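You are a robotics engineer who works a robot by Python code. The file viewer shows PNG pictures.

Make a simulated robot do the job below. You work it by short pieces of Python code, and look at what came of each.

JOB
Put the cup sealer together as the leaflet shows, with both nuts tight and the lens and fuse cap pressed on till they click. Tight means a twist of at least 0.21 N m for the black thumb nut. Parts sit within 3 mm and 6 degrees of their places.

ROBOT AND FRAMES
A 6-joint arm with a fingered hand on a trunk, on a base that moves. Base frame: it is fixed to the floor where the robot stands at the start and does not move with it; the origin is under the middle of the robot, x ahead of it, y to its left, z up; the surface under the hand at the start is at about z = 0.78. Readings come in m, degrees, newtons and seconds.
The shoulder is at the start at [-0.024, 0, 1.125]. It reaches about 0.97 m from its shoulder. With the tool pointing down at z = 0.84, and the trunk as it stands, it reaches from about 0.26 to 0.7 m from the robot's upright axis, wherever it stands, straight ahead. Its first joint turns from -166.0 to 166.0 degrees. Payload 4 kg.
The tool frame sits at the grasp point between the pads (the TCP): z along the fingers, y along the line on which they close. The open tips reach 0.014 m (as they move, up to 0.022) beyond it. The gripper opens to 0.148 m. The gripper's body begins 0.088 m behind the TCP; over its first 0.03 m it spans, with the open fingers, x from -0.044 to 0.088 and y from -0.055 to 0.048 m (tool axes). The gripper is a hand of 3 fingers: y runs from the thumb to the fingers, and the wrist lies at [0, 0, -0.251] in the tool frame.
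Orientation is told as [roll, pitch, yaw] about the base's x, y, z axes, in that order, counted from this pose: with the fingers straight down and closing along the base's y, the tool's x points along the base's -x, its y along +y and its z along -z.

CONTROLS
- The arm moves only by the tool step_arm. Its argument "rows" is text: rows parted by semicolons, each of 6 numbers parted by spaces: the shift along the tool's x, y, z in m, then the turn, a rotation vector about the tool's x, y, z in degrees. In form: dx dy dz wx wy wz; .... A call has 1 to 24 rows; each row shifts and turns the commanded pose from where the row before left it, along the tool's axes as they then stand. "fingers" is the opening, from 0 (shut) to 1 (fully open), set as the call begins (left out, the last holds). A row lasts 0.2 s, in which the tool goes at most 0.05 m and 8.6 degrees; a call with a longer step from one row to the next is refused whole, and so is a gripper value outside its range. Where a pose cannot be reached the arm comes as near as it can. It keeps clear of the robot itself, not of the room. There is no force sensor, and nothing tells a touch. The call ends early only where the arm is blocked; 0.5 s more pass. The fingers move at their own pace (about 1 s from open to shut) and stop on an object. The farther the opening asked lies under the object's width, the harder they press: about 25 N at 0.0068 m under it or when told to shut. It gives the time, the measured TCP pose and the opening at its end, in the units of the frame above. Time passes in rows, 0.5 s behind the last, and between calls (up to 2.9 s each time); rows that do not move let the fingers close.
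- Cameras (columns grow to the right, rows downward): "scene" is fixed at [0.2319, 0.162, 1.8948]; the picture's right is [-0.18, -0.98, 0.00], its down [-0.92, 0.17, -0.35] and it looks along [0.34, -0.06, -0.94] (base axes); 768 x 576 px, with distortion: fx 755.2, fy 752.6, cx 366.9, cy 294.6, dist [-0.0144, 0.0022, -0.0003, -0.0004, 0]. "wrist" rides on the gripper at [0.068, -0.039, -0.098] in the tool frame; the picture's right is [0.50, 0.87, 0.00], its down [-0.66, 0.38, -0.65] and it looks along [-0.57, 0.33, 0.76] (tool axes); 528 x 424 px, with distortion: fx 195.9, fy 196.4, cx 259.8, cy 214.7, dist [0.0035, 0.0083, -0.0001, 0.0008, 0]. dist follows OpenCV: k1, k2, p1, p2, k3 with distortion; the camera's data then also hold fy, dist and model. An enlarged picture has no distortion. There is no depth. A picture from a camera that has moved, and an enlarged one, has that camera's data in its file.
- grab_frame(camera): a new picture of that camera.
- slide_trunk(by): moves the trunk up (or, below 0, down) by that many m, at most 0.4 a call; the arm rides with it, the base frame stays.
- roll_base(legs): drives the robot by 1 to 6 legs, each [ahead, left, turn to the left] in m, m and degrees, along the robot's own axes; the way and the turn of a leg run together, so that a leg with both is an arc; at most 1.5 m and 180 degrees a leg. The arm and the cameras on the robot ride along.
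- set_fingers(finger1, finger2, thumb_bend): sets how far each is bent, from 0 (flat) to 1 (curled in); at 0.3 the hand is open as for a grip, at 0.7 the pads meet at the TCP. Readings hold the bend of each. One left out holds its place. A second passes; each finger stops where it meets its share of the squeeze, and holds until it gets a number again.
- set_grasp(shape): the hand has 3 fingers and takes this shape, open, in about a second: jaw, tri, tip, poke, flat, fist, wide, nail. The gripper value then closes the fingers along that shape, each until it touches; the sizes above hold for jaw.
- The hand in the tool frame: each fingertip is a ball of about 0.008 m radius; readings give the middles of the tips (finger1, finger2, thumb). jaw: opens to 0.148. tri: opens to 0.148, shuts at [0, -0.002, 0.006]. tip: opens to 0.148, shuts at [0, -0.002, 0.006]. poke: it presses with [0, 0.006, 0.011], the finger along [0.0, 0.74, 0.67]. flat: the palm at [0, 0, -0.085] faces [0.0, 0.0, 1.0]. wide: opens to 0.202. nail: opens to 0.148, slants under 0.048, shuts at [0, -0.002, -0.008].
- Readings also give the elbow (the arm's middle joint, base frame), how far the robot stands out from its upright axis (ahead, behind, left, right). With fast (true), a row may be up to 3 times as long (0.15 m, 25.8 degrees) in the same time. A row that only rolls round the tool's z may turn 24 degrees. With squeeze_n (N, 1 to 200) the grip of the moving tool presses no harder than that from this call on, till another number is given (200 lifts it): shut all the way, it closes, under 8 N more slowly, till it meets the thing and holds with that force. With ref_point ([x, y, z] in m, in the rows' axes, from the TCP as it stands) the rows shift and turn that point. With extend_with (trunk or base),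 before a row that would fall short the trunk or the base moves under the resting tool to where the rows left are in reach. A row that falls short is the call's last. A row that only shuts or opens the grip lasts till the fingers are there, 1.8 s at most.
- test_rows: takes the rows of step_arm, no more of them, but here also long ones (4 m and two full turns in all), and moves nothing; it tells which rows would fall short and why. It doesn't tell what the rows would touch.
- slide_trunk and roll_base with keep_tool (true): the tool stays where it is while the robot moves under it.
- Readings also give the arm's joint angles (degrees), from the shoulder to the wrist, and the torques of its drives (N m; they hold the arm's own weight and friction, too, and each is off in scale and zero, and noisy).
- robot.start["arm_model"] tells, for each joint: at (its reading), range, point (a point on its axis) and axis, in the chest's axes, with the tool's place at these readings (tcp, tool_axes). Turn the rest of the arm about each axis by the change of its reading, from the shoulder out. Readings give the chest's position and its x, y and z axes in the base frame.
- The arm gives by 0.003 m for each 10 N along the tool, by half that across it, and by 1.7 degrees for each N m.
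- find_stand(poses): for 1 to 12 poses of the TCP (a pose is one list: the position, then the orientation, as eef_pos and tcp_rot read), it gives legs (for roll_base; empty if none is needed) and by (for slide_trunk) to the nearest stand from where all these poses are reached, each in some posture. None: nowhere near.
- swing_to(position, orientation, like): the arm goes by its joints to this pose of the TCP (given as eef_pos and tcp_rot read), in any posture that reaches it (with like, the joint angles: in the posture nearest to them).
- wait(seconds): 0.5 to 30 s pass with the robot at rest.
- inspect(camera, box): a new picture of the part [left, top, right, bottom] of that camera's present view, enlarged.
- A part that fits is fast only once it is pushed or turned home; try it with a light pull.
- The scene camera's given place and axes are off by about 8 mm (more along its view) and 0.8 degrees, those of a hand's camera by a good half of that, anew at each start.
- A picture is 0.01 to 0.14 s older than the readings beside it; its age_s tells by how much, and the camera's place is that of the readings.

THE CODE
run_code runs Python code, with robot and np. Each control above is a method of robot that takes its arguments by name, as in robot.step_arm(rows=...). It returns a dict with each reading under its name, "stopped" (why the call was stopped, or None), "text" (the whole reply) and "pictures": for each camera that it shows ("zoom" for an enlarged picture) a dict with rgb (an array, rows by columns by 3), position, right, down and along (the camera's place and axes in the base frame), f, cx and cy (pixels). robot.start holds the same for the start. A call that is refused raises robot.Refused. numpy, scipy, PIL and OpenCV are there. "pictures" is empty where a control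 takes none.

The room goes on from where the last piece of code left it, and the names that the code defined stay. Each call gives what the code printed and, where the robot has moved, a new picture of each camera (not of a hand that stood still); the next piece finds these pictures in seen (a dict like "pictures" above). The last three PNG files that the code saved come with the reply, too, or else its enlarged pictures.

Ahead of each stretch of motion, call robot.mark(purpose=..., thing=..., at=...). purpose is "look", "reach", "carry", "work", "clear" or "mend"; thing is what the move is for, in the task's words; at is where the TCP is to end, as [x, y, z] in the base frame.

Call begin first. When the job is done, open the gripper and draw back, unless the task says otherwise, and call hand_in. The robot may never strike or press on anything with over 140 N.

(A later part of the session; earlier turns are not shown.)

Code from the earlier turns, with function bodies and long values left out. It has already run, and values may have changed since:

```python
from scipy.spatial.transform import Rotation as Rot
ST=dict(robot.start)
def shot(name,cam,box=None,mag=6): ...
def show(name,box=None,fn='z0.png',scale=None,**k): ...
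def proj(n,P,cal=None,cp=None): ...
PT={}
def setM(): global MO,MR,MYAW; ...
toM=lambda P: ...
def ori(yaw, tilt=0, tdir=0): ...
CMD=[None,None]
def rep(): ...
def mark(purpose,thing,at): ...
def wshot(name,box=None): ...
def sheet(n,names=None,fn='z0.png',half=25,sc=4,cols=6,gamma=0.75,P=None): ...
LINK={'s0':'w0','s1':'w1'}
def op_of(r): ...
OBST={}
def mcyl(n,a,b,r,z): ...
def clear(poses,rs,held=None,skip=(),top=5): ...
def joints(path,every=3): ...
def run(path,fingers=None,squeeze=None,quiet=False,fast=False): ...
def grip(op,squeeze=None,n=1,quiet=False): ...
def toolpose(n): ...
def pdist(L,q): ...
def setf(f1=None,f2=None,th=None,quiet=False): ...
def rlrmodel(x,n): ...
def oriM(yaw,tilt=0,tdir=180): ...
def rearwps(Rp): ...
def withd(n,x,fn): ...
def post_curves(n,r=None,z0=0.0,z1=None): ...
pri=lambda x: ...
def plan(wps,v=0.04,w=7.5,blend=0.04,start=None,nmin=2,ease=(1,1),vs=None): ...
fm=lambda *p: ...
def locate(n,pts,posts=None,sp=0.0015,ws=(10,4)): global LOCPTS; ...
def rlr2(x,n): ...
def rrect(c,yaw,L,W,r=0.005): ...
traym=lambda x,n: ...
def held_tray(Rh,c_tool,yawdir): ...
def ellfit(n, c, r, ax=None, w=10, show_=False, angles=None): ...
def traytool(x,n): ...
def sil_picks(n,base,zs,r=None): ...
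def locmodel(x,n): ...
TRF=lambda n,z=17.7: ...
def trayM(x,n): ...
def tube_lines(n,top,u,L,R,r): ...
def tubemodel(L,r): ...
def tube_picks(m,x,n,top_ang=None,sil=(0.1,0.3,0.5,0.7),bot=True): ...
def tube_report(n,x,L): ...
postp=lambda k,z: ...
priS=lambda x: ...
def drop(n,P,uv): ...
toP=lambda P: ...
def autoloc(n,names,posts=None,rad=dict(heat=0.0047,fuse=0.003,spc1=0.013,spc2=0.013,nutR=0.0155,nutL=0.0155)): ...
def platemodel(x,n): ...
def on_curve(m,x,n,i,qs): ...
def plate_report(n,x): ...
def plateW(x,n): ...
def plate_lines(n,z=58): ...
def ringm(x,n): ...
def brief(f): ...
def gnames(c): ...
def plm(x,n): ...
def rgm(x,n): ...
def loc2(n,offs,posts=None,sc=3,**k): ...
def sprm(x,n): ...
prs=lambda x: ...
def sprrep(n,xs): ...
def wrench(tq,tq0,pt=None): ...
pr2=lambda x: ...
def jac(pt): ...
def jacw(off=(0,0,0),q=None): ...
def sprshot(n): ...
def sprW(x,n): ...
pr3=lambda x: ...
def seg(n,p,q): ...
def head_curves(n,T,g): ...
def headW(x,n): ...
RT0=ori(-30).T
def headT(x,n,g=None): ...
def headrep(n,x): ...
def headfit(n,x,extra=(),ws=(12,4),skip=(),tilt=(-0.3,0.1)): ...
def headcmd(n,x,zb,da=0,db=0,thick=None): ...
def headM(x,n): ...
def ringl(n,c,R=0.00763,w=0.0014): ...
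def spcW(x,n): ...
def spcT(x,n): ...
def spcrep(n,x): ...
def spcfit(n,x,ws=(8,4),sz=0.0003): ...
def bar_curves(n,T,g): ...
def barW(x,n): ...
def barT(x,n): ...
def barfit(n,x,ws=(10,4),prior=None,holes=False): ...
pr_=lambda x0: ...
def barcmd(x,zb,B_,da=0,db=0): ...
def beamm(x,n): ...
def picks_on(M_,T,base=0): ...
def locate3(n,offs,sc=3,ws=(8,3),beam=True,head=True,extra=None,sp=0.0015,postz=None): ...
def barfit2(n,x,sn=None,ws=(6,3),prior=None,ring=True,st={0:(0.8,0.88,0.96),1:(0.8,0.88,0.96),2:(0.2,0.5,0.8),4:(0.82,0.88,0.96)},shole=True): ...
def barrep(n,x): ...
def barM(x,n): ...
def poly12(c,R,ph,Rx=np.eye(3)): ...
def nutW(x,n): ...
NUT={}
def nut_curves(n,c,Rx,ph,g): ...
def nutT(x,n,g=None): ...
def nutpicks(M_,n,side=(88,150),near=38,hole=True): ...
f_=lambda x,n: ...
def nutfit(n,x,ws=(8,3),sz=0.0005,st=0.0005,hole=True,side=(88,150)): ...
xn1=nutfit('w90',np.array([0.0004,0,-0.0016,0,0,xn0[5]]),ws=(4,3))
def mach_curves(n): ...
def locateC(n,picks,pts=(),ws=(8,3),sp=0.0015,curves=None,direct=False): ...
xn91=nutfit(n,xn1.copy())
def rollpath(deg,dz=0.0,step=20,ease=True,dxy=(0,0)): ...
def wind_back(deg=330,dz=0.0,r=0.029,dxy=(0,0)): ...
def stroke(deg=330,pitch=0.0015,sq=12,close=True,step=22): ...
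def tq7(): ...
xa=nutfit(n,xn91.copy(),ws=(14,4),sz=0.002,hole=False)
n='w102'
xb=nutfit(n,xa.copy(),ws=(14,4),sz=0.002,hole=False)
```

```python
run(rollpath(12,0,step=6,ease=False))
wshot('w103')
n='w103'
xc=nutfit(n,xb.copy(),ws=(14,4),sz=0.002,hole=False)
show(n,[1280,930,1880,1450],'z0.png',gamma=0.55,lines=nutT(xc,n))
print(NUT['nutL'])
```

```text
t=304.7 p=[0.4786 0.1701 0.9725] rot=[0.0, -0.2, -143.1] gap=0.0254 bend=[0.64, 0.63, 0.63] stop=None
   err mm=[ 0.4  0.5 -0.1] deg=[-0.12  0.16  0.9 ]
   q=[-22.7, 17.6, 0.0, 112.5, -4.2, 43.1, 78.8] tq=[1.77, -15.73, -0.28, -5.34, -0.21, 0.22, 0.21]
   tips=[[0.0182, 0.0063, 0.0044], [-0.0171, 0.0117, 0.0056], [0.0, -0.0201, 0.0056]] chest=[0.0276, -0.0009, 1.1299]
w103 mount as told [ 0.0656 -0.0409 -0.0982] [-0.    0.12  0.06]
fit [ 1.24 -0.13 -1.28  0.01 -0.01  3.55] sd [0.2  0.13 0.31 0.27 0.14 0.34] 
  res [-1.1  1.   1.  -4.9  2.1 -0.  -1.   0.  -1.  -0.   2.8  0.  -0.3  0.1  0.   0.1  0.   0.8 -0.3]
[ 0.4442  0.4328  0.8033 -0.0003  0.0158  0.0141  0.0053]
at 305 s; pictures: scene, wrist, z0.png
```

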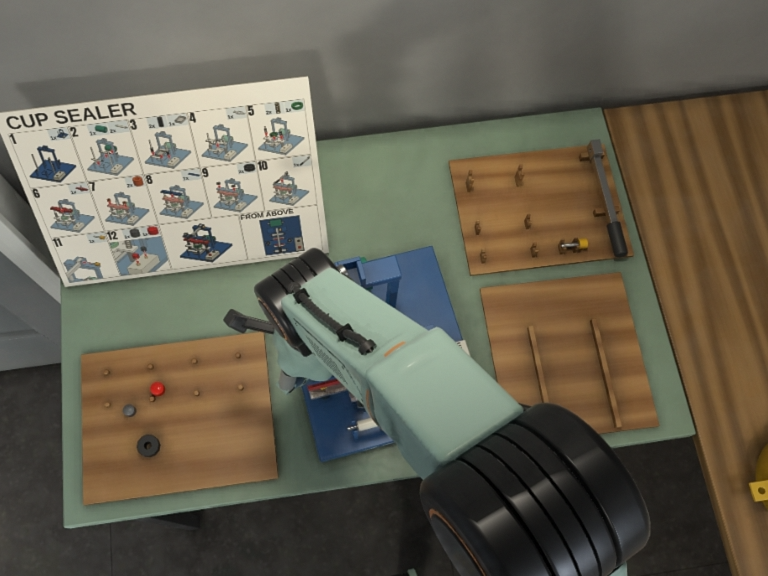

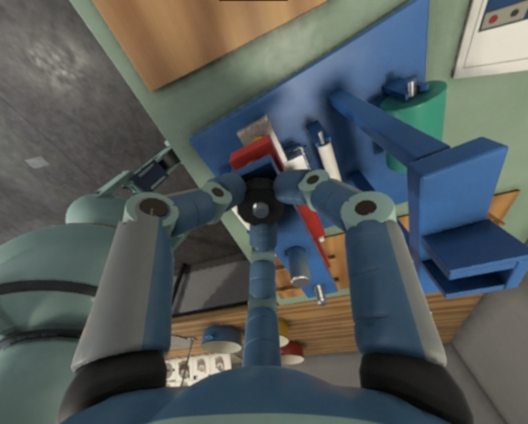

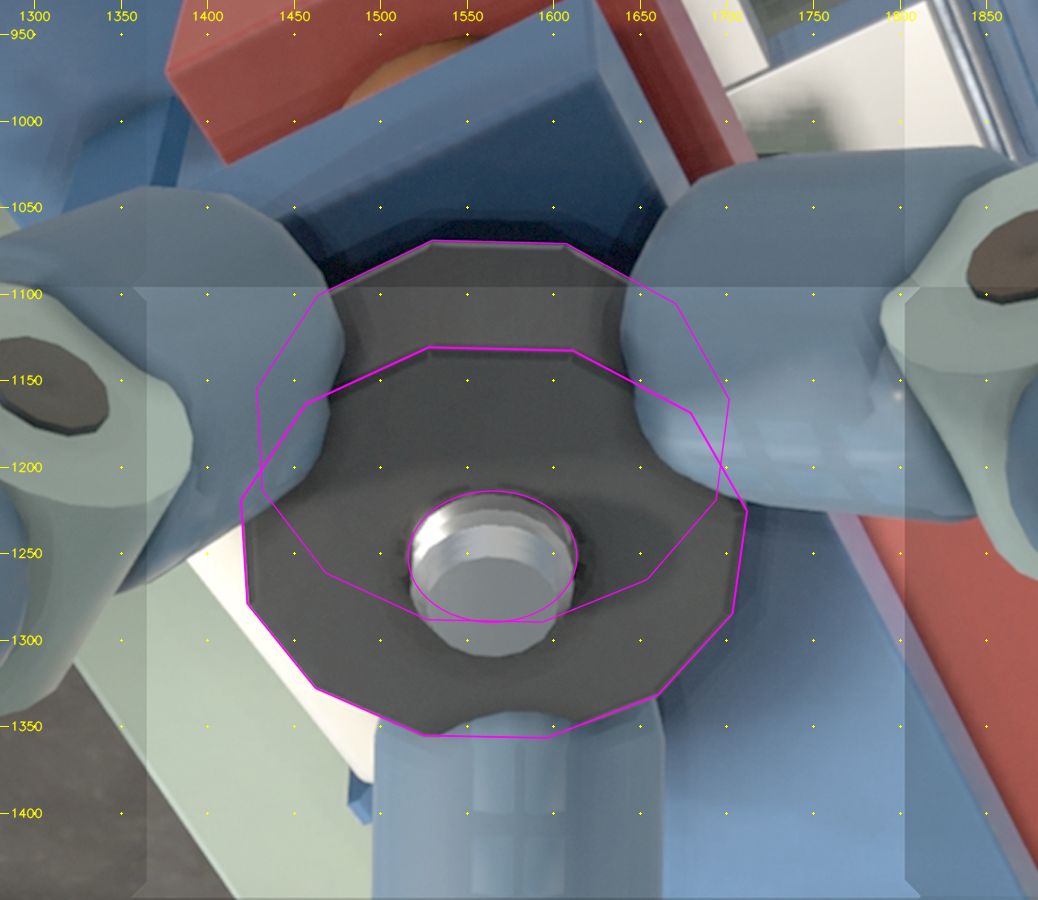

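```python
mcyl('nutLm',0,70,16,(156.7,171.2))
nl=np.array(NUT['nutL'][:3])
Rg=ori(-16.3)
up1=CMD[0]+[0,0,0.028]
pre=nl+[0.0010,0.0012,0.030]
Pa=plan([(up1,CMD[1])],v=0.012,ease=(1,0))
Pb=plan([(up1+[-0.005,0.06,0.012],ori(-125),0.04),(np.r_[pre[:2]+[0.003,-0.03],0.93],ori(-50),0.07),(pre,Rg)],v=0.04,w=8.3,start=Pa[-1])
joints(Pa+Pb)
clear(Pa,0.031,skip=('nutLm',)); clear(Pb,0.031)
clear([(nl+[0,0,0.0015],Rg)],0.031,skip=('nutL',))
print(len(Pa),len(Pb))
```

```text
20 rows; q end [-48.  49.  85.  -8.  42. -20.] min [-48.  15.  85.  -8.  42. -20.] max [-23.  49. 112.  -4.  50.  80.] maxstep [3. 3. 2. 0. 2. 7.] err 0.0
clear: [('bar', np.float64(7.4), 'f22', 0), ('postL', np.float64(16.8), 'f22', 0), ('plunger', np.float64(19.5), 'f21', 0), ('spcLm', np.float64(24.6), 'f22', 0), ('beam', np.float64(26.6), 'f11', 0)]
clear: [('postL', np.float64(17.7), 'f22', 1), ('nutLm', np.float64(17.9), 'f22', 0), ('nutL', np.float64(18.9), 'th2', 16), ('fcap', np.float64(27.1), 'f22', 16), ('bar', np.float64(32.4), 'f22', 0)]
clear: [('table', np.float64(5.4), 'f12', 0), ('fcap', np.float64(9.2), 'f22', 0), ('peg3', np.float64(26.8), 'f22', 0), ('lens', np.float64(34.7), 'f21', 0), ('peg4', np.float64(44.9), 'f21', 0)]
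3 17
at 305 s; pictures: none, as the robot has not moved
```

```python
Rg=ori(-46.3)
Pa=[tuple(CMD)]+plan([(up1,CMD[1])],v=0.012,ease=(1,0))
Pb=plan([(up1+[-0.005,0.06,0.012],ori(-128),0.04),(np.r_[pre[:2]+[0.003,-0.03],0.93],ori(-70),0.07),(pre,Rg)],v=0.04,w=8.3,start=Pa[-1])
clear(Pb,0.031); clear([(nl+[0,0,0.0015],Rg)],0.031,skip=('nutL',))
mark('clear','black thumb nut',up1)
run(Pa,fingers=op_of(0.031),quiet=True)
mark('reach','black thumb nut',nl)
run(Pb)
wshot('w104'); shot('s104','scene',[0,250,500,520]); LINK['s104']='w104'
sheet('w104',['nutL','lens','fcap','peg1','peg2','peg3','peg4','peg5','peg6','peg7','b3fr','b3nl','b3fl','b3nr'] if 'b3fl' in PT else None,'z0.png',half=50,sc=3)
```

```text
clear: [('postL', np.float64(17.4), 'f22', 0), ('nutLm', np.float64(18.1), 'f22', 0), ('nutL', np.float64(19.1), 'th2', 13), ('bar', np.float64(32.7), 'f22', 0), ('table', np.float64(33.9), 'f12', 13)]
clear: [('table', np.float64(5.4), 'f12', 0), ('peg3', np.float64(22.1), 'f22', 0), ('fcap', np.float64(24.0), 'f22', 0), ('lens', np.float64(25.9), 'f21', 0), ('peg2', np.float64(57.7), 'f21', 0)]
t=310.1 p=[0.4447 0.4341 0.8332] rot=[-0.1, 0.2, -46.3] gap=0.0452 bend=[0.58, 0.57, 0.58] stop=None
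   err mm=[-0.5  0.1 -0.1] deg=[0.08 0.21 0.  ]
   q=[-47.9, 48.5, 0.0, 84.9, -8.1, 41.8, 10.1] tq=[-1.66, -23.32, -0.49, -5.19, -0.07, -0.12, -0.2]
   tips=[[0.0268, 0.0155, 0.0058], [-0.0269, 0.0162, 0.0058], [0.0001, -0.0309, 0.006]] chest=[0.0274, -0.0012, 1.1299]
w104 mount as told [ 0.0702 -0.0403 -0.0978] [-0.09  0.11 -0.  ]
Traceback (most recent call last):
  File "code230", line 11, in <module>
    sheet('w104',['nutL','lens','fcap','peg1','peg2','peg3','peg4','peg5','peg6','peg7','b3fr','b3nl','b3fl','b3nr'] if 'b3fl' in PT else None,'z0.png',half=50,sc=3)
    ~~~~~^^^^^^^^^^^^^^^^^^^^^^^^^^^^^^^^^^^^^^^^^^^^^^^^^^^^^^^^^^^^^^^^^^^^^^^^^^^^^^^^^^^^^^^^^^^^^^^^^^^^^^^^^^^^^^^^^^^^^^^^^^^^^^^^^^^^^^^^^^^^^^^^^^^^^^^^^^^^
  File "code20", line 11, in sheet
    if (P[a]-C)@R[:,2]<=0: continue
        ~^^^
KeyError: 'peg5'
at 310 s; pictures: scene, wrist, 3590_zoom.png, 3591_zoom.png, 3592_zoom.png
```

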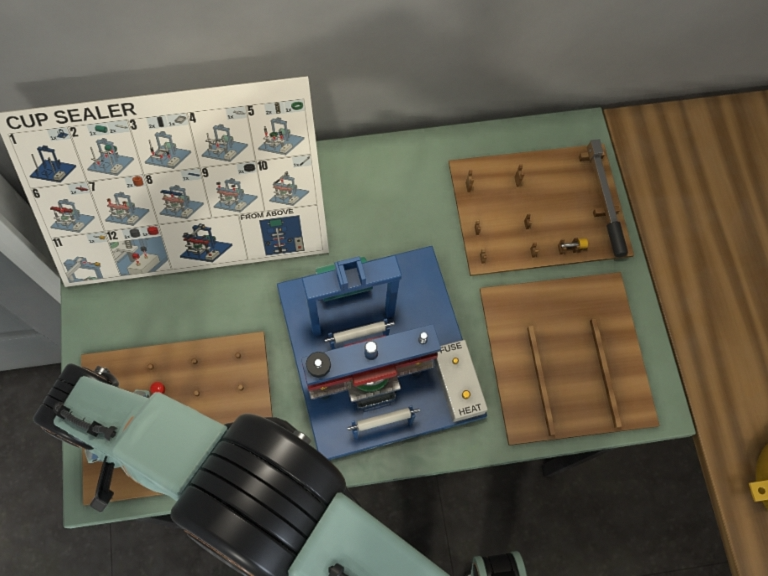

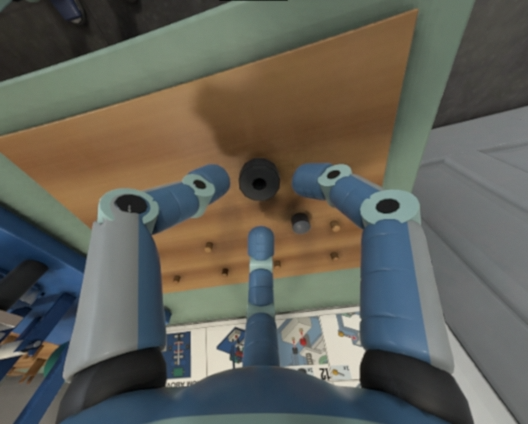

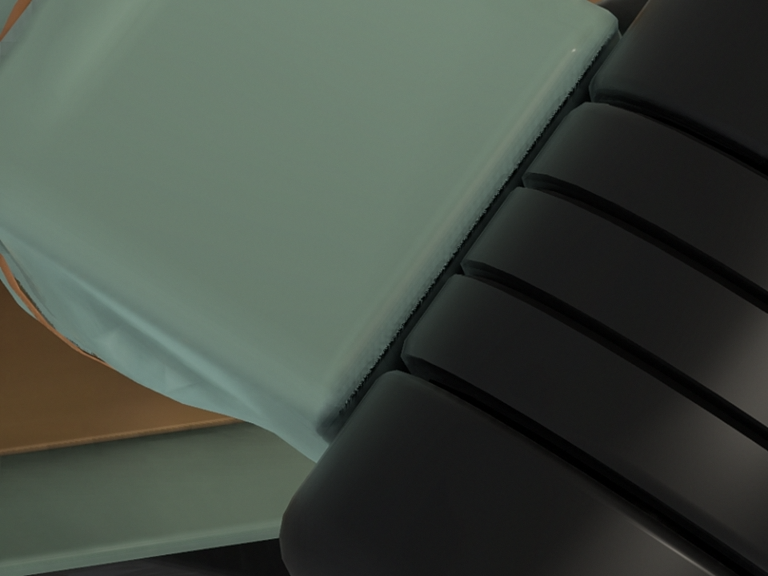

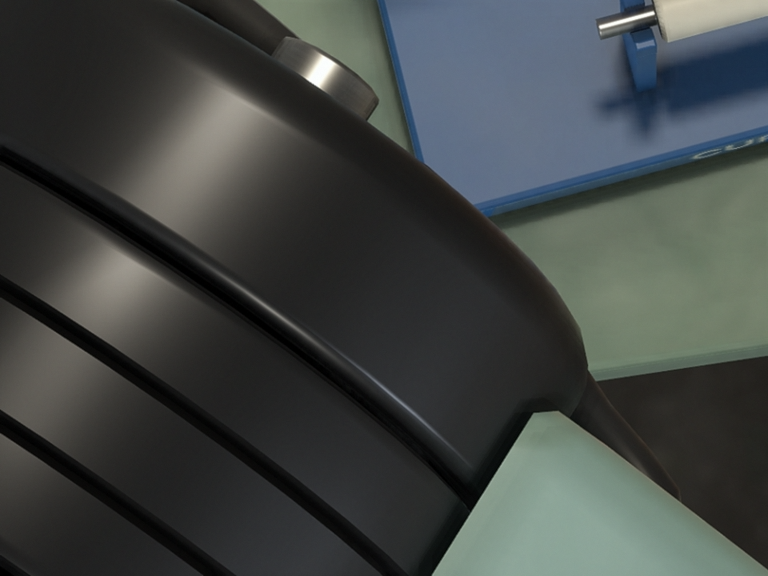

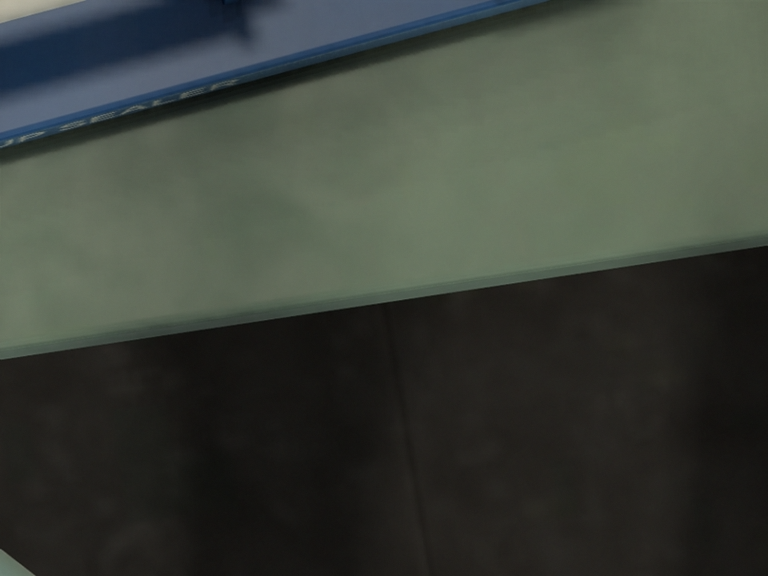

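```python
n='w104'
tp,tR=toolpose(n)
x0=np.r_[RT0.T@tR.T@(nl-tp),0,0,0.0039]
print(x0*1e3)
xg=nutfit(n,x0,ws=(14,4),sz=0.0004,st=0.0001,side=(88,150))
show(n,[1380,900,1780,1260],'z0.png',gamma=0.55,lines=nutT(xg,n))
shot('s104','scene',[0,100,700,520])
show('s104',[1600,1400,3000,2800],'z1.png',gamma=0.8,lines=mach_curves('s104'))
print([k for k in PT])
sheet('w104',[k for k in ['nutL','lens','fcap','peg1','peg2','peg3','peg4','peg6','peg7','b3fr','b3nl','b3fl','b3nr'] if k in PT],'z2.png',half=50,sc=3,cols=4)
```

```text
[  0.0007  -1.4179 -29.9315   0.       0.       3.9   ]
fit [  0.64  -1.16 -30.23  -0.05   0.2    3.89] sd [0.16 0.06 0.3  0.11 0.1  0.29] 
  res [-2.6 -3.2  0.7  0.3  0.2 -3.1  0.3 -0.5  0.2 -0.1  0.  -3.2 -0.1 -0.2 -0.3  0.   0.4  0.7  0.5  0.5  0.2  0.2  0.5  0.3 -0.7 -0.5  2. ]
['plL', 'plR', 'pl1', 'pl2', 'pl3', 'pc1', 'pc2', 'pc3', 'pc4', 'barL', 'barC', 'barR', 'redL', 'redR', 'plun', 'b1nl', 'b1nr', 'b1fr', 'b1fl', 'heat', 'fuse', 'postR', 'postL', 'b2nl', 'b2nr', 'b2fl', 'b2fr', 'b3fr', 'b3fl', 'b3nl', 'b3nr', 'rollL', 'rollR', 'r1L', 'r1R', 'r2L', 'r2R', 'gnr', 'gnl', 'gfr', 'gfl', 'bsfl', 'bsfr', 'bsnl', 'bsnr', 'levH', 'lev1', 'pinT', 'gfkL', 'gfkR', 'rfkR', 'rfkL', 'ffkR', 'ffkL', 'gpL', 'bsi', 'lfA', 'lfB', 'rfLf', 'nutR', 'spc1', 'spc2', 'slv1', 'slv2', 'sprL', 'sprR', 'lens', 'peg2', 'nutL', 'peg1', 'peg3', 'peg4', 'peg6', 'peg7', 'fcap']
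at 310 s; pictures: z0.png, z1.png, z2.png
```

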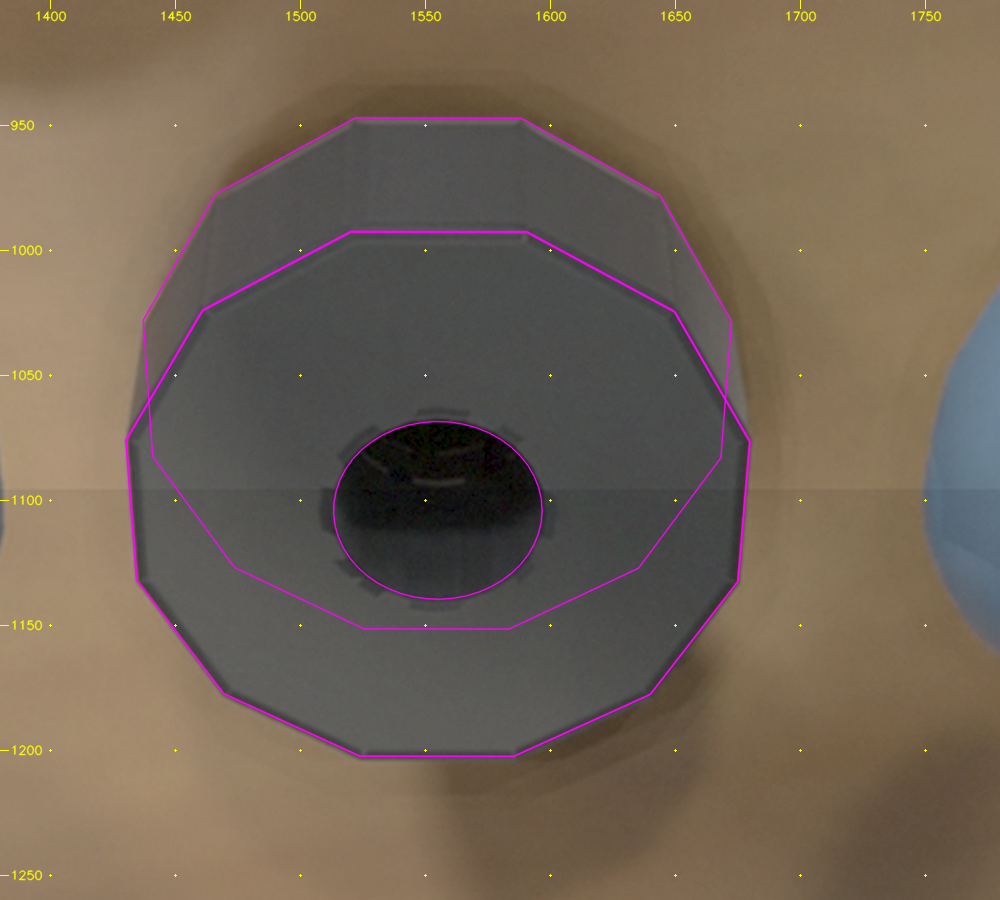

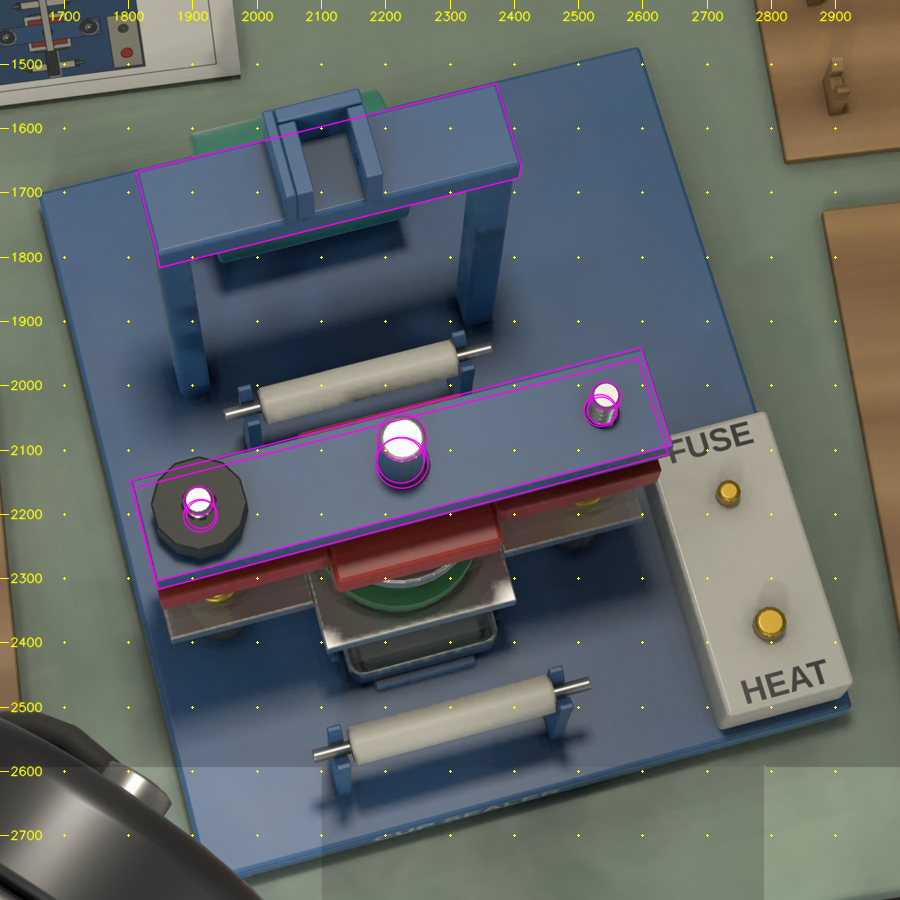

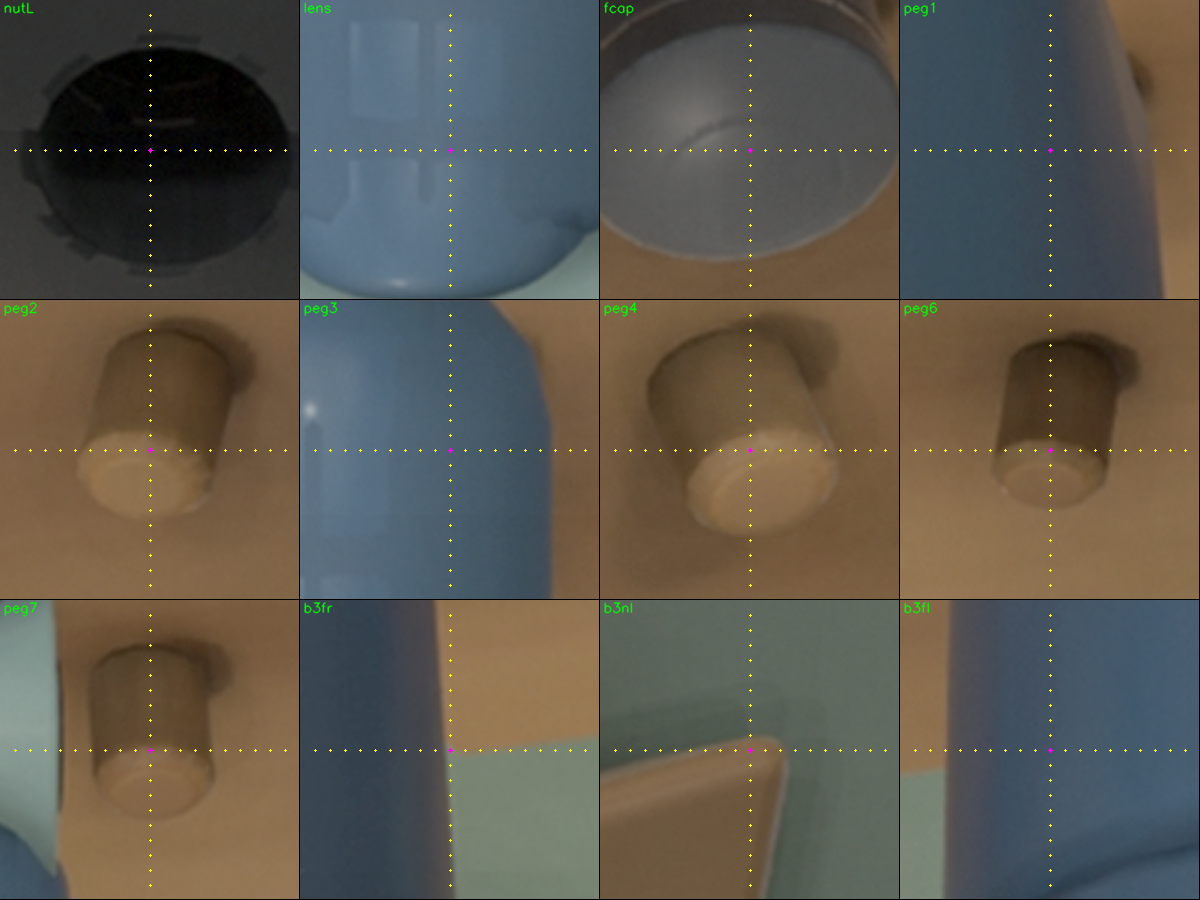

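```python
d=tR@RT0@(xg[:3]-np.array([0.00043,0.00007,-0.0010]))
print(d*1e3)
pg=CMD[0]+d
run(plan([(CMD[0]+[d[0],d[1],-0.012],CMD[1],0.006),(pg,CMD[1])],v=0.012))
grip(0,squeeze=12)
wshot('w105',[180,100,400,300])
n='w105'
xn2=nutfit(n,xn1.copy(),ws=(14,4),sz=0.001)
show(n,[1280,930,1880,1450],'z0.png',gamma=0.55,lines=nutT(xn2,n))
```

```text
[ -0.2473  -1.1994 -29.2297]
t=311.3 p=[0.4427 0.4314 0.8046] rot=[0.0, 0.2, -46.4] gap=0.0452 bend=[0.58, 0.57, 0.58] stop=None
   err mm=[-2.2 -1.4  0.6] deg=[ 0.14  0.14 -0.1 ]
   q=[-47.6, 51.5, 0.0, 84.5, -8.6, 39.1, 10.5] tq=[-1.76, -23.6, -0.26, -5.07, -0.13, -0.16, -0.19]
   tips=[[0.0268, 0.0155, 0.0058], [-0.0269, 0.0162, 0.0058], [0.0001, -0.0309, 0.006]] chest=[0.0274, -0.0012, 1.1299]
t=312.7 p=[0.4426 0.4314 0.8046] rot=[0.0, 0.2, -46.4] gap=0.0261 bend=[0.63, 0.64, 0.63] stop=None
   err mm=[-2.3 -1.4  0.6] deg=[ 0.14  0.14 -0.1 ]
   q=[-47.6, 51.5, 0.0, 84.6, -8.5, 39.0, 10.5] tq=[-1.51, -23.24, -0.37, -5.21, -0.05, -0.1, -0.29]
   tips=[[0.018, 0.0099, 0.0054], [-0.0175, 0.0094, 0.0062], [-0.0007, -0.0194, 0.0063]] chest=[0.0274, -0.0012, 1.1299]
w105 mount as told [ 0.0687 -0.0383 -0.0963] [-0.01  0.04  0.09]
fit [-0.4   0.22 -0.12  0.04  0.04  3.86] sd [0.2  0.1  0.27 0.2  0.1  0.31] 
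  res [ 2.5  0.5 -0.3 -4.  -3.2  0.7 -0.   0.5 -0.1  0.2 -3.9  0.3 -0.9  0.1  0.2  0.7  0.9  0.4  0.5  0.3  0.1  1.4 -0.2  0.3]
at 313 s; pictures: scene, wrist, z0.png
```

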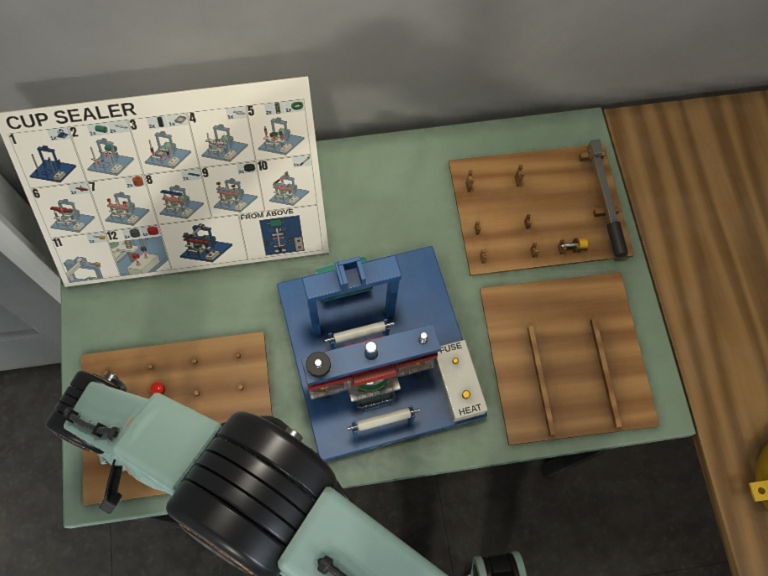

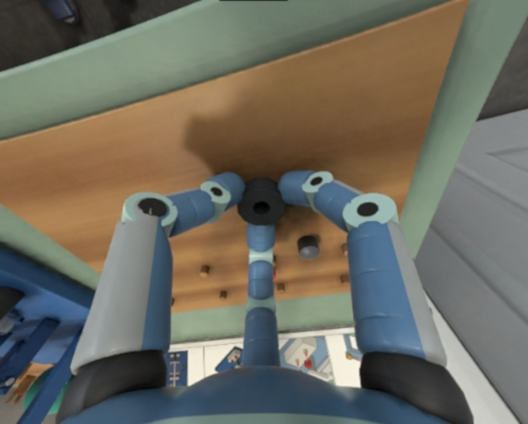

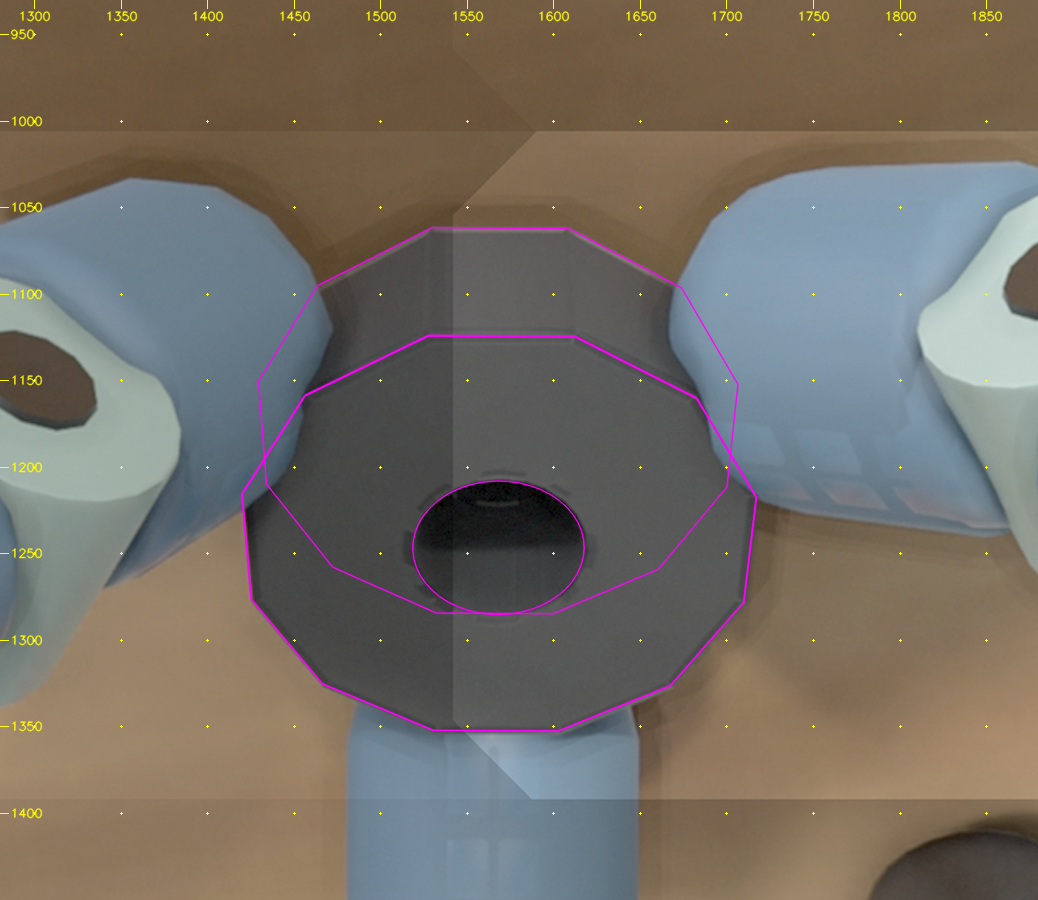

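```python
OBST.pop('nutL',None)
Rn3=ori(80)
pR=postp('postR',196.0)+[0.0014,0.0008,0]
held=np.array([[0.012*np.cos(a),0.012*np.sin(a),0.011,0.005] for a in np.linspace(0,2*np.pi,12,endpoint=False)])
P=plan([(CMD[0]+[0,0,0.05],ori(-42),0.025),(np.array([0.455,0.31,1.035]),ori(5),0.08),(np.r_[pR[:2]+[-0.002,0.02],1.032],ori(76),0.025),(pR,Rn3)],v=0.04,w=8.3,vs=[0.025,0.04,0.04,0.014])
joints(P); clear(P[2:],0.021,held)
clear([(postp('postR',173),ori(y)) for y in range(-260,90,5)],0.029,skip=('postR',))
```

```text
20 rows; q end [  -4.   12.  115.   -1.   45. -165.] min [ -48.    9.   84.   -9.   40. -165.] max [ -4.  51. 115.  -1.  54.  10.] maxstep [ 4.  5.  4.  1.  2. 13.] err 0.0
clear: [('postR', np.float64(5.9), 'held', 17), ('bar', np.float64(23.5), 'held', 17), ('plunger', np.float64(24.5), 'f21', 17), ('spcRm', np.float64(36.0), 'held', 17), ('postL', np.float64(41.9), 'held', 10)]
clear: [('bar', np.float64(2.5), 'f22', 0), ('plunger', np.float64(6.9), 'f21', 65), ('spcRm', np.float64(20.0), 'f12', 5), ('beam', np.float64(27.0), 'th1', 0), ('clevis', np.float64(33.1), 'th0', 5)]
at 313 s; pictures: none, as the robot has not moved
```

```python
mark('carry','black thumb nut',postp('postR',175))
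run(P)
wshot('w106'); n='w106'
M_=mach_curves(n)
xn2b=nutfit(n,xn2.copy(),ws=(14,4),sz=0.001)
show(n,None,'z0.png',lines=M_)
show(n,[1380,930,1780,1400],'z1.png',gamma=0.55,lines=M_)
```

```text
t=317.2 p=[0.4888 0.0293 0.9956] rot=[0.0, -0.1, 80.2] gap=0.0261 bend=[0.63, 0.64, 0.63] stop=None
   err mm=[-0.7 -0.9 -0.5] deg=[ 0.1  -0.02  0.2 ]
   q=[-4.0, 12.2, 0.0, 115.5, -0.6, 44.6, -165.7] tq=[0.42, -15.55, -0.44, -5.67, -0.07, -0.17, -0.23]
   tips=[[0.018, 0.0099, 0.0054], [-0.0171, 0.0112, 0.006], [-0.0007, -0.0194, 0.0063]] chest=[0.0275, -0.0012, 1.1299]
w106 mount as told [ 0.0685 -0.0382 -0.0969] [0.01 0.01 0.03]
fit [-0.03  0.54 -0.43 -0.24 -0.17  3.57] sd [0.21 0.09 0.28 0.19 0.14 0.37] 
  res [-0.3  0.5  3.3  0.1  3.4 -1.6 -2.4  0.2 -3.6 -1.  -1.6  0.1  0.7  0.6 -0.3 -0.1  0.3  0.8  0.9  1.2  1.9  1.9 -0.3 -0.6 -0.4]
at 317 s; pictures: scene, wrist, z0.png, z1.png
```

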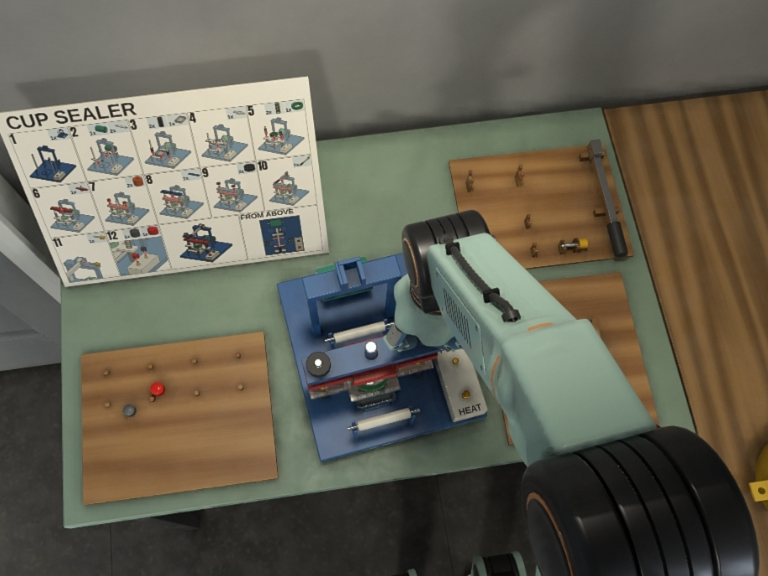

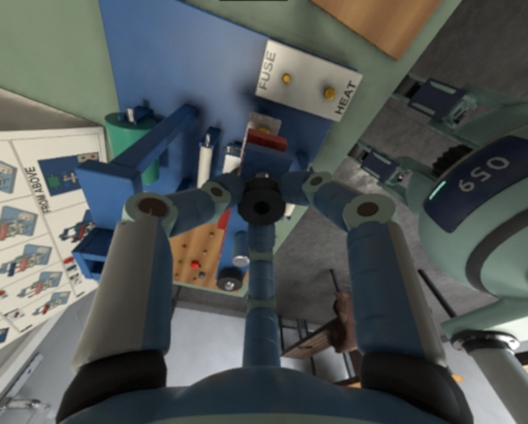

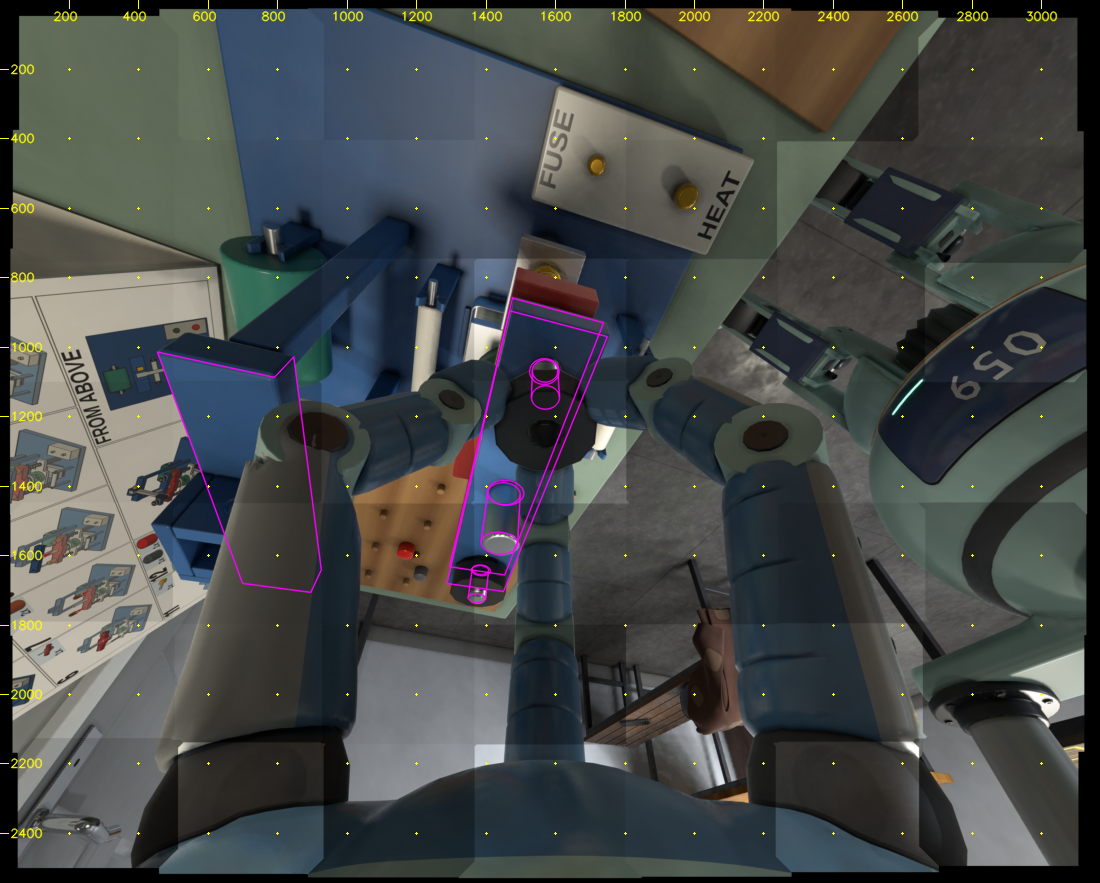

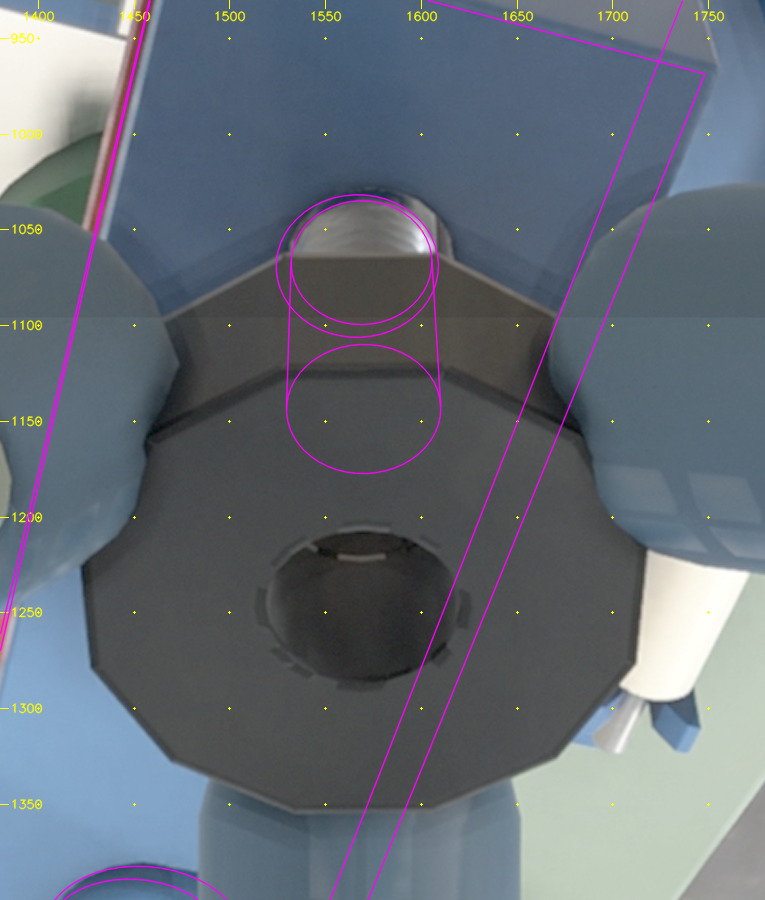

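```python
show(n,[1500,1000,1640,1090],'z0.png',gamma=0.7)
show(n,[1280,1360,1560,1780],'z1.png',gamma=0.7,lines=M_)
sheet(n,['heat','fuse','bsnr','bsfr','b2nl','b2fl','lens','fcap'],'z2.png',half=50,sc=3,cols=4)
```

```text
at 317 s; pictures: z0.png, z1.png, z2.png
```

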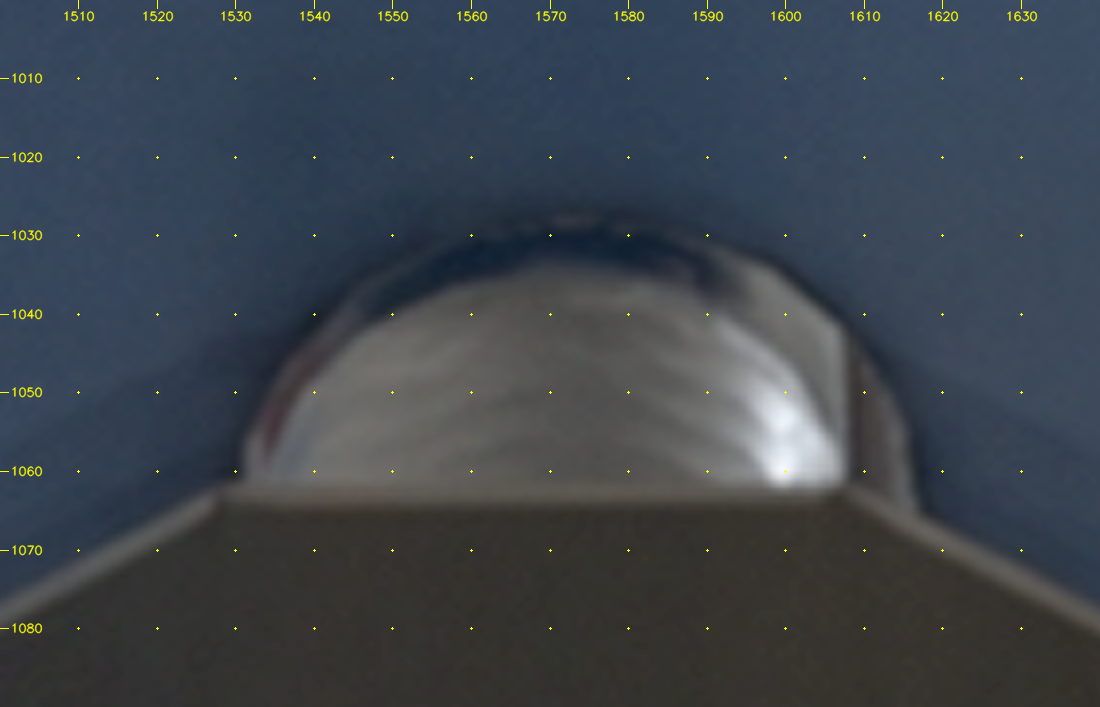

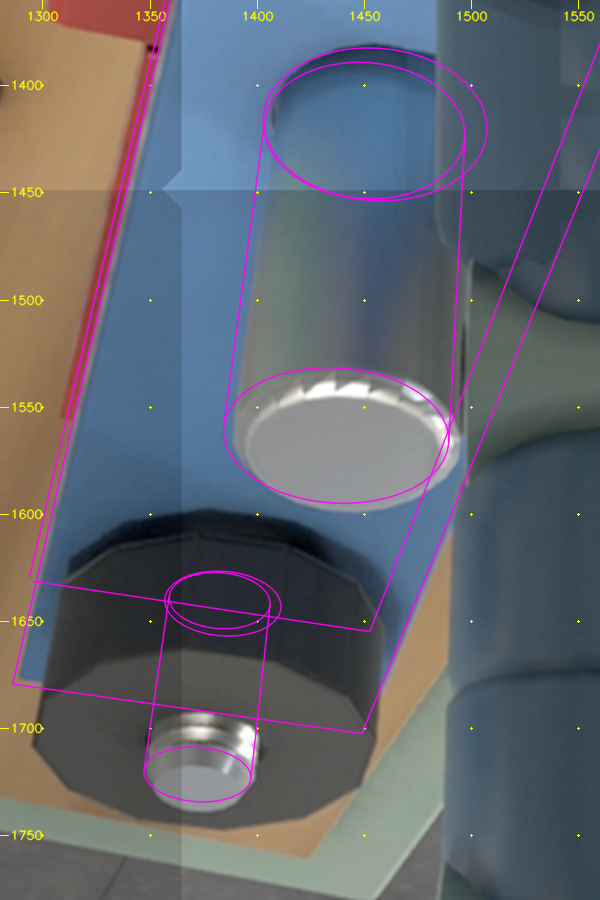

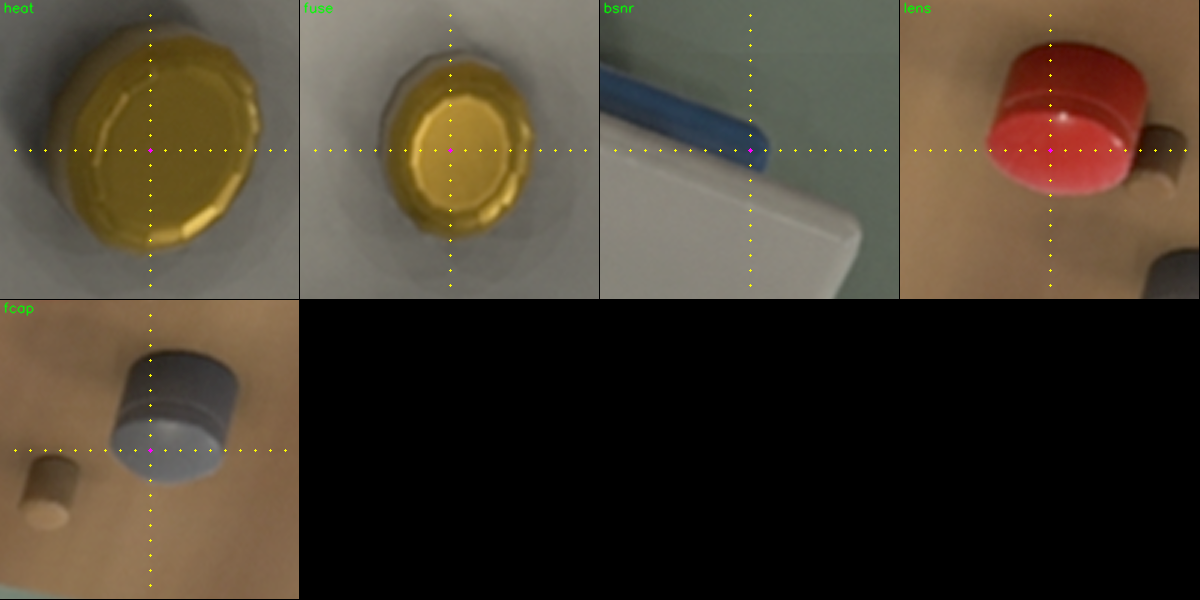

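```python
pk=[(24,(1535,1060)),(24,(1541,1046)),(24,(1555,1037)),(24,(1571,1034)),(24,(1590,1040)),(24,(1606.5,1058)),
    (17,(1389,1563)),(17,(1410,1591)),(17,(1445,1599)),(17,(1480,1590)),(18,(1400,1480)),(22,(1350,1715)),(23,(1400,1715))]
for i,q in pk: print(i,q,round(pdist(M_[i],np.array(q,float))[0],1),end=' | ')
pts=[(PT['heat'],tuple(np.ravel(proj(n,PT['heat']))+[7,-3.5])),(PT['fuse'],tuple(np.ravel(proj(n,PT['fuse']))+[3.3,0.7])),(PT['lens'],tuple(np.ravel(proj(n,PT['lens']))+[3.5,0])),(postp('postL',175.7),(1373.5,1728))]
locateC(n,pk,pts,ws=(3,2))
M2=mach_curves(n)
xn2c=nutfit(n,xn2b.copy(),ws=(6,3),sz=0.001)
tp,tR=toolpose(n); c=tp+tR@(RT0@xn2c[:3]); print('nut top centre',toM(c)*1e3,'post',toM(postp('postR',175.7))*1e3)
ax=tR@RT0@Rot.from_rotvec([xn2c[3]/0.015,xn2c[4]/0.015,0]).as_matrix()[:,2]; print('axis',MR.T@ax, 'bottom',toM(c-ax*0.0145)*1e3)
show(n,[1380,930,1780,1400],'z1.png',gamma=0.55,lines=M2+nutT(xn2c,n))
```

```text
24 (1535, 1060) -2.2 | 24 (1541, 1046) -0.2 | 24 (1555, 1037) 0.0 | 24 (1571, 1034) 0.7 | 24 (1590, 1040) 0.5 | 24 (1606.5, 1058) 2.5 | 17 (1389, 1563) -4.7 | 17 (1410, 1591) 1.7 | 17 (1445, 1599) 4.5 | 17 (1480, 1590) 5.9 | 18 (1400, 1480) -5.2 | 22 (1350, 1715) -2.4 | 23 (1400, 1715) -2.2 | fit [ 0.06  0.56 -0.82  0.65 -2.82 -1.99] sd [0.09 0.12 0.16 0.82 1.14 0.72] 
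  res [ 2.1  0.6  0.1  0.8  0.1 -0.  -2.  -0.3  1.7  1.2 -2.   1.7  1.  -1.4 -0.8  0.8  3.5 -0.3 -0.8  0.1 -0.7  0.   0.4 -0.5  0.2 -1.1 -0.8]
bias [-0.67 -0.34 -1.3 ] [ 0.14 -0.18  0.09]
fit [-0.05  0.55 -0.41 -0.26 -0.18  3.52] sd [0.22 0.09 0.3  0.18 0.14 0.37] 
  res [-0.2  0.6  3.   0.1  2.8 -1.6 -2.5  0.5 -3.1 -1.1 -1.4  0.   1.   0.8 -0.3 -0.2  0.2  0.7  0.7  1.2  2.   2.   0.  -0.  -0. ]
nut top centre [  0.2462 -69.7557 194.2959] post [  0.     -69.9626 175.7   ]
axis [-0.0169 -0.0182  0.9997] bottom [  0.4907 -69.4918 179.8004]
at 317 s; pictures: z1.png
```

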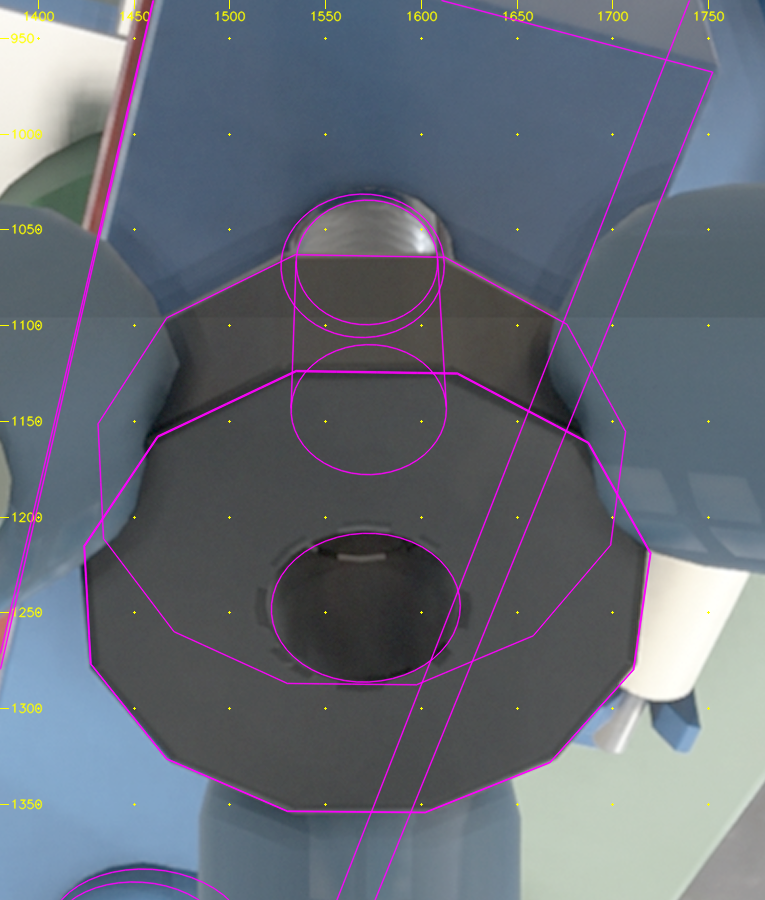

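```python
tq0=ST['joint torques']
cor=MR@np.array([-0.0003,-0.0003,0]); pN=CMD[0]+cor
run(plan([(pN+[0,0,-0.002],CMD[1],0.001),(pN+[0,0,-0.011],CMD[1])],v=0.0025))
dq=np.array(ST['joint torques'])-tq0; print(dq)
if dq[1]<1.2 and dq[3]<0.8:
    run(plan([(CMD[0]+[0,0,-0.0075],CMD[1])],v=0.0022))
wshot('w107',[180,60,400,330]); n='w107'
xn=nutfit(n,xn2c.copy(),ws=(14,4),sz=0.002,hole=False)
show(n,[1280,930,1880,1450],'z0.png',gamma=0.55,lines=nutT(xn,n))
```

```text
t=318.7 p=[0.4883 0.0289 0.9889] rot=[-0.2, -0.3, 80.1] gap=0.0268 bend=[0.63, 0.64, 0.63] stop=None
   err mm=[-1.  -1.   3.8] deg=[ 0.26 -0.25  0.1 ]
   q=[-3.9, 12.8, 0.0, 116.2, -0.5, 43.3, -165.8] tq=[0.67, -10.49, -0.36, -2.87, -0.01, -0.18, -0.29]
   tips=[[0.0181, 0.0103, 0.0051], [-0.0166, 0.01, 0.0046], [-0.0001, -0.0202, 0.0051]] chest=[0.0266, -0.0009, 1.1294]
[ 0.25  5.06  0.08  2.8   0.06 -0.01 -0.06]
w107 mount as told [ 0.0676 -0.0378 -0.0977] [-0.01  0.23  0.11]
fit [-0.62  0.57  1.56 -0.18  0.12  3.98] sd [0.24 0.08 0.31 0.16 0.11 0.29] 
  res [ 0.5  0.5 -0.9 -0.5 -0.8  0.7  0.5 -1.8 -0.   1.4 -0.6  1.1 -0.7 -0.3  0.1  0.6  1.   0.2  0.6]
at 319 s; pictures: scene, wrist, z0.png
```

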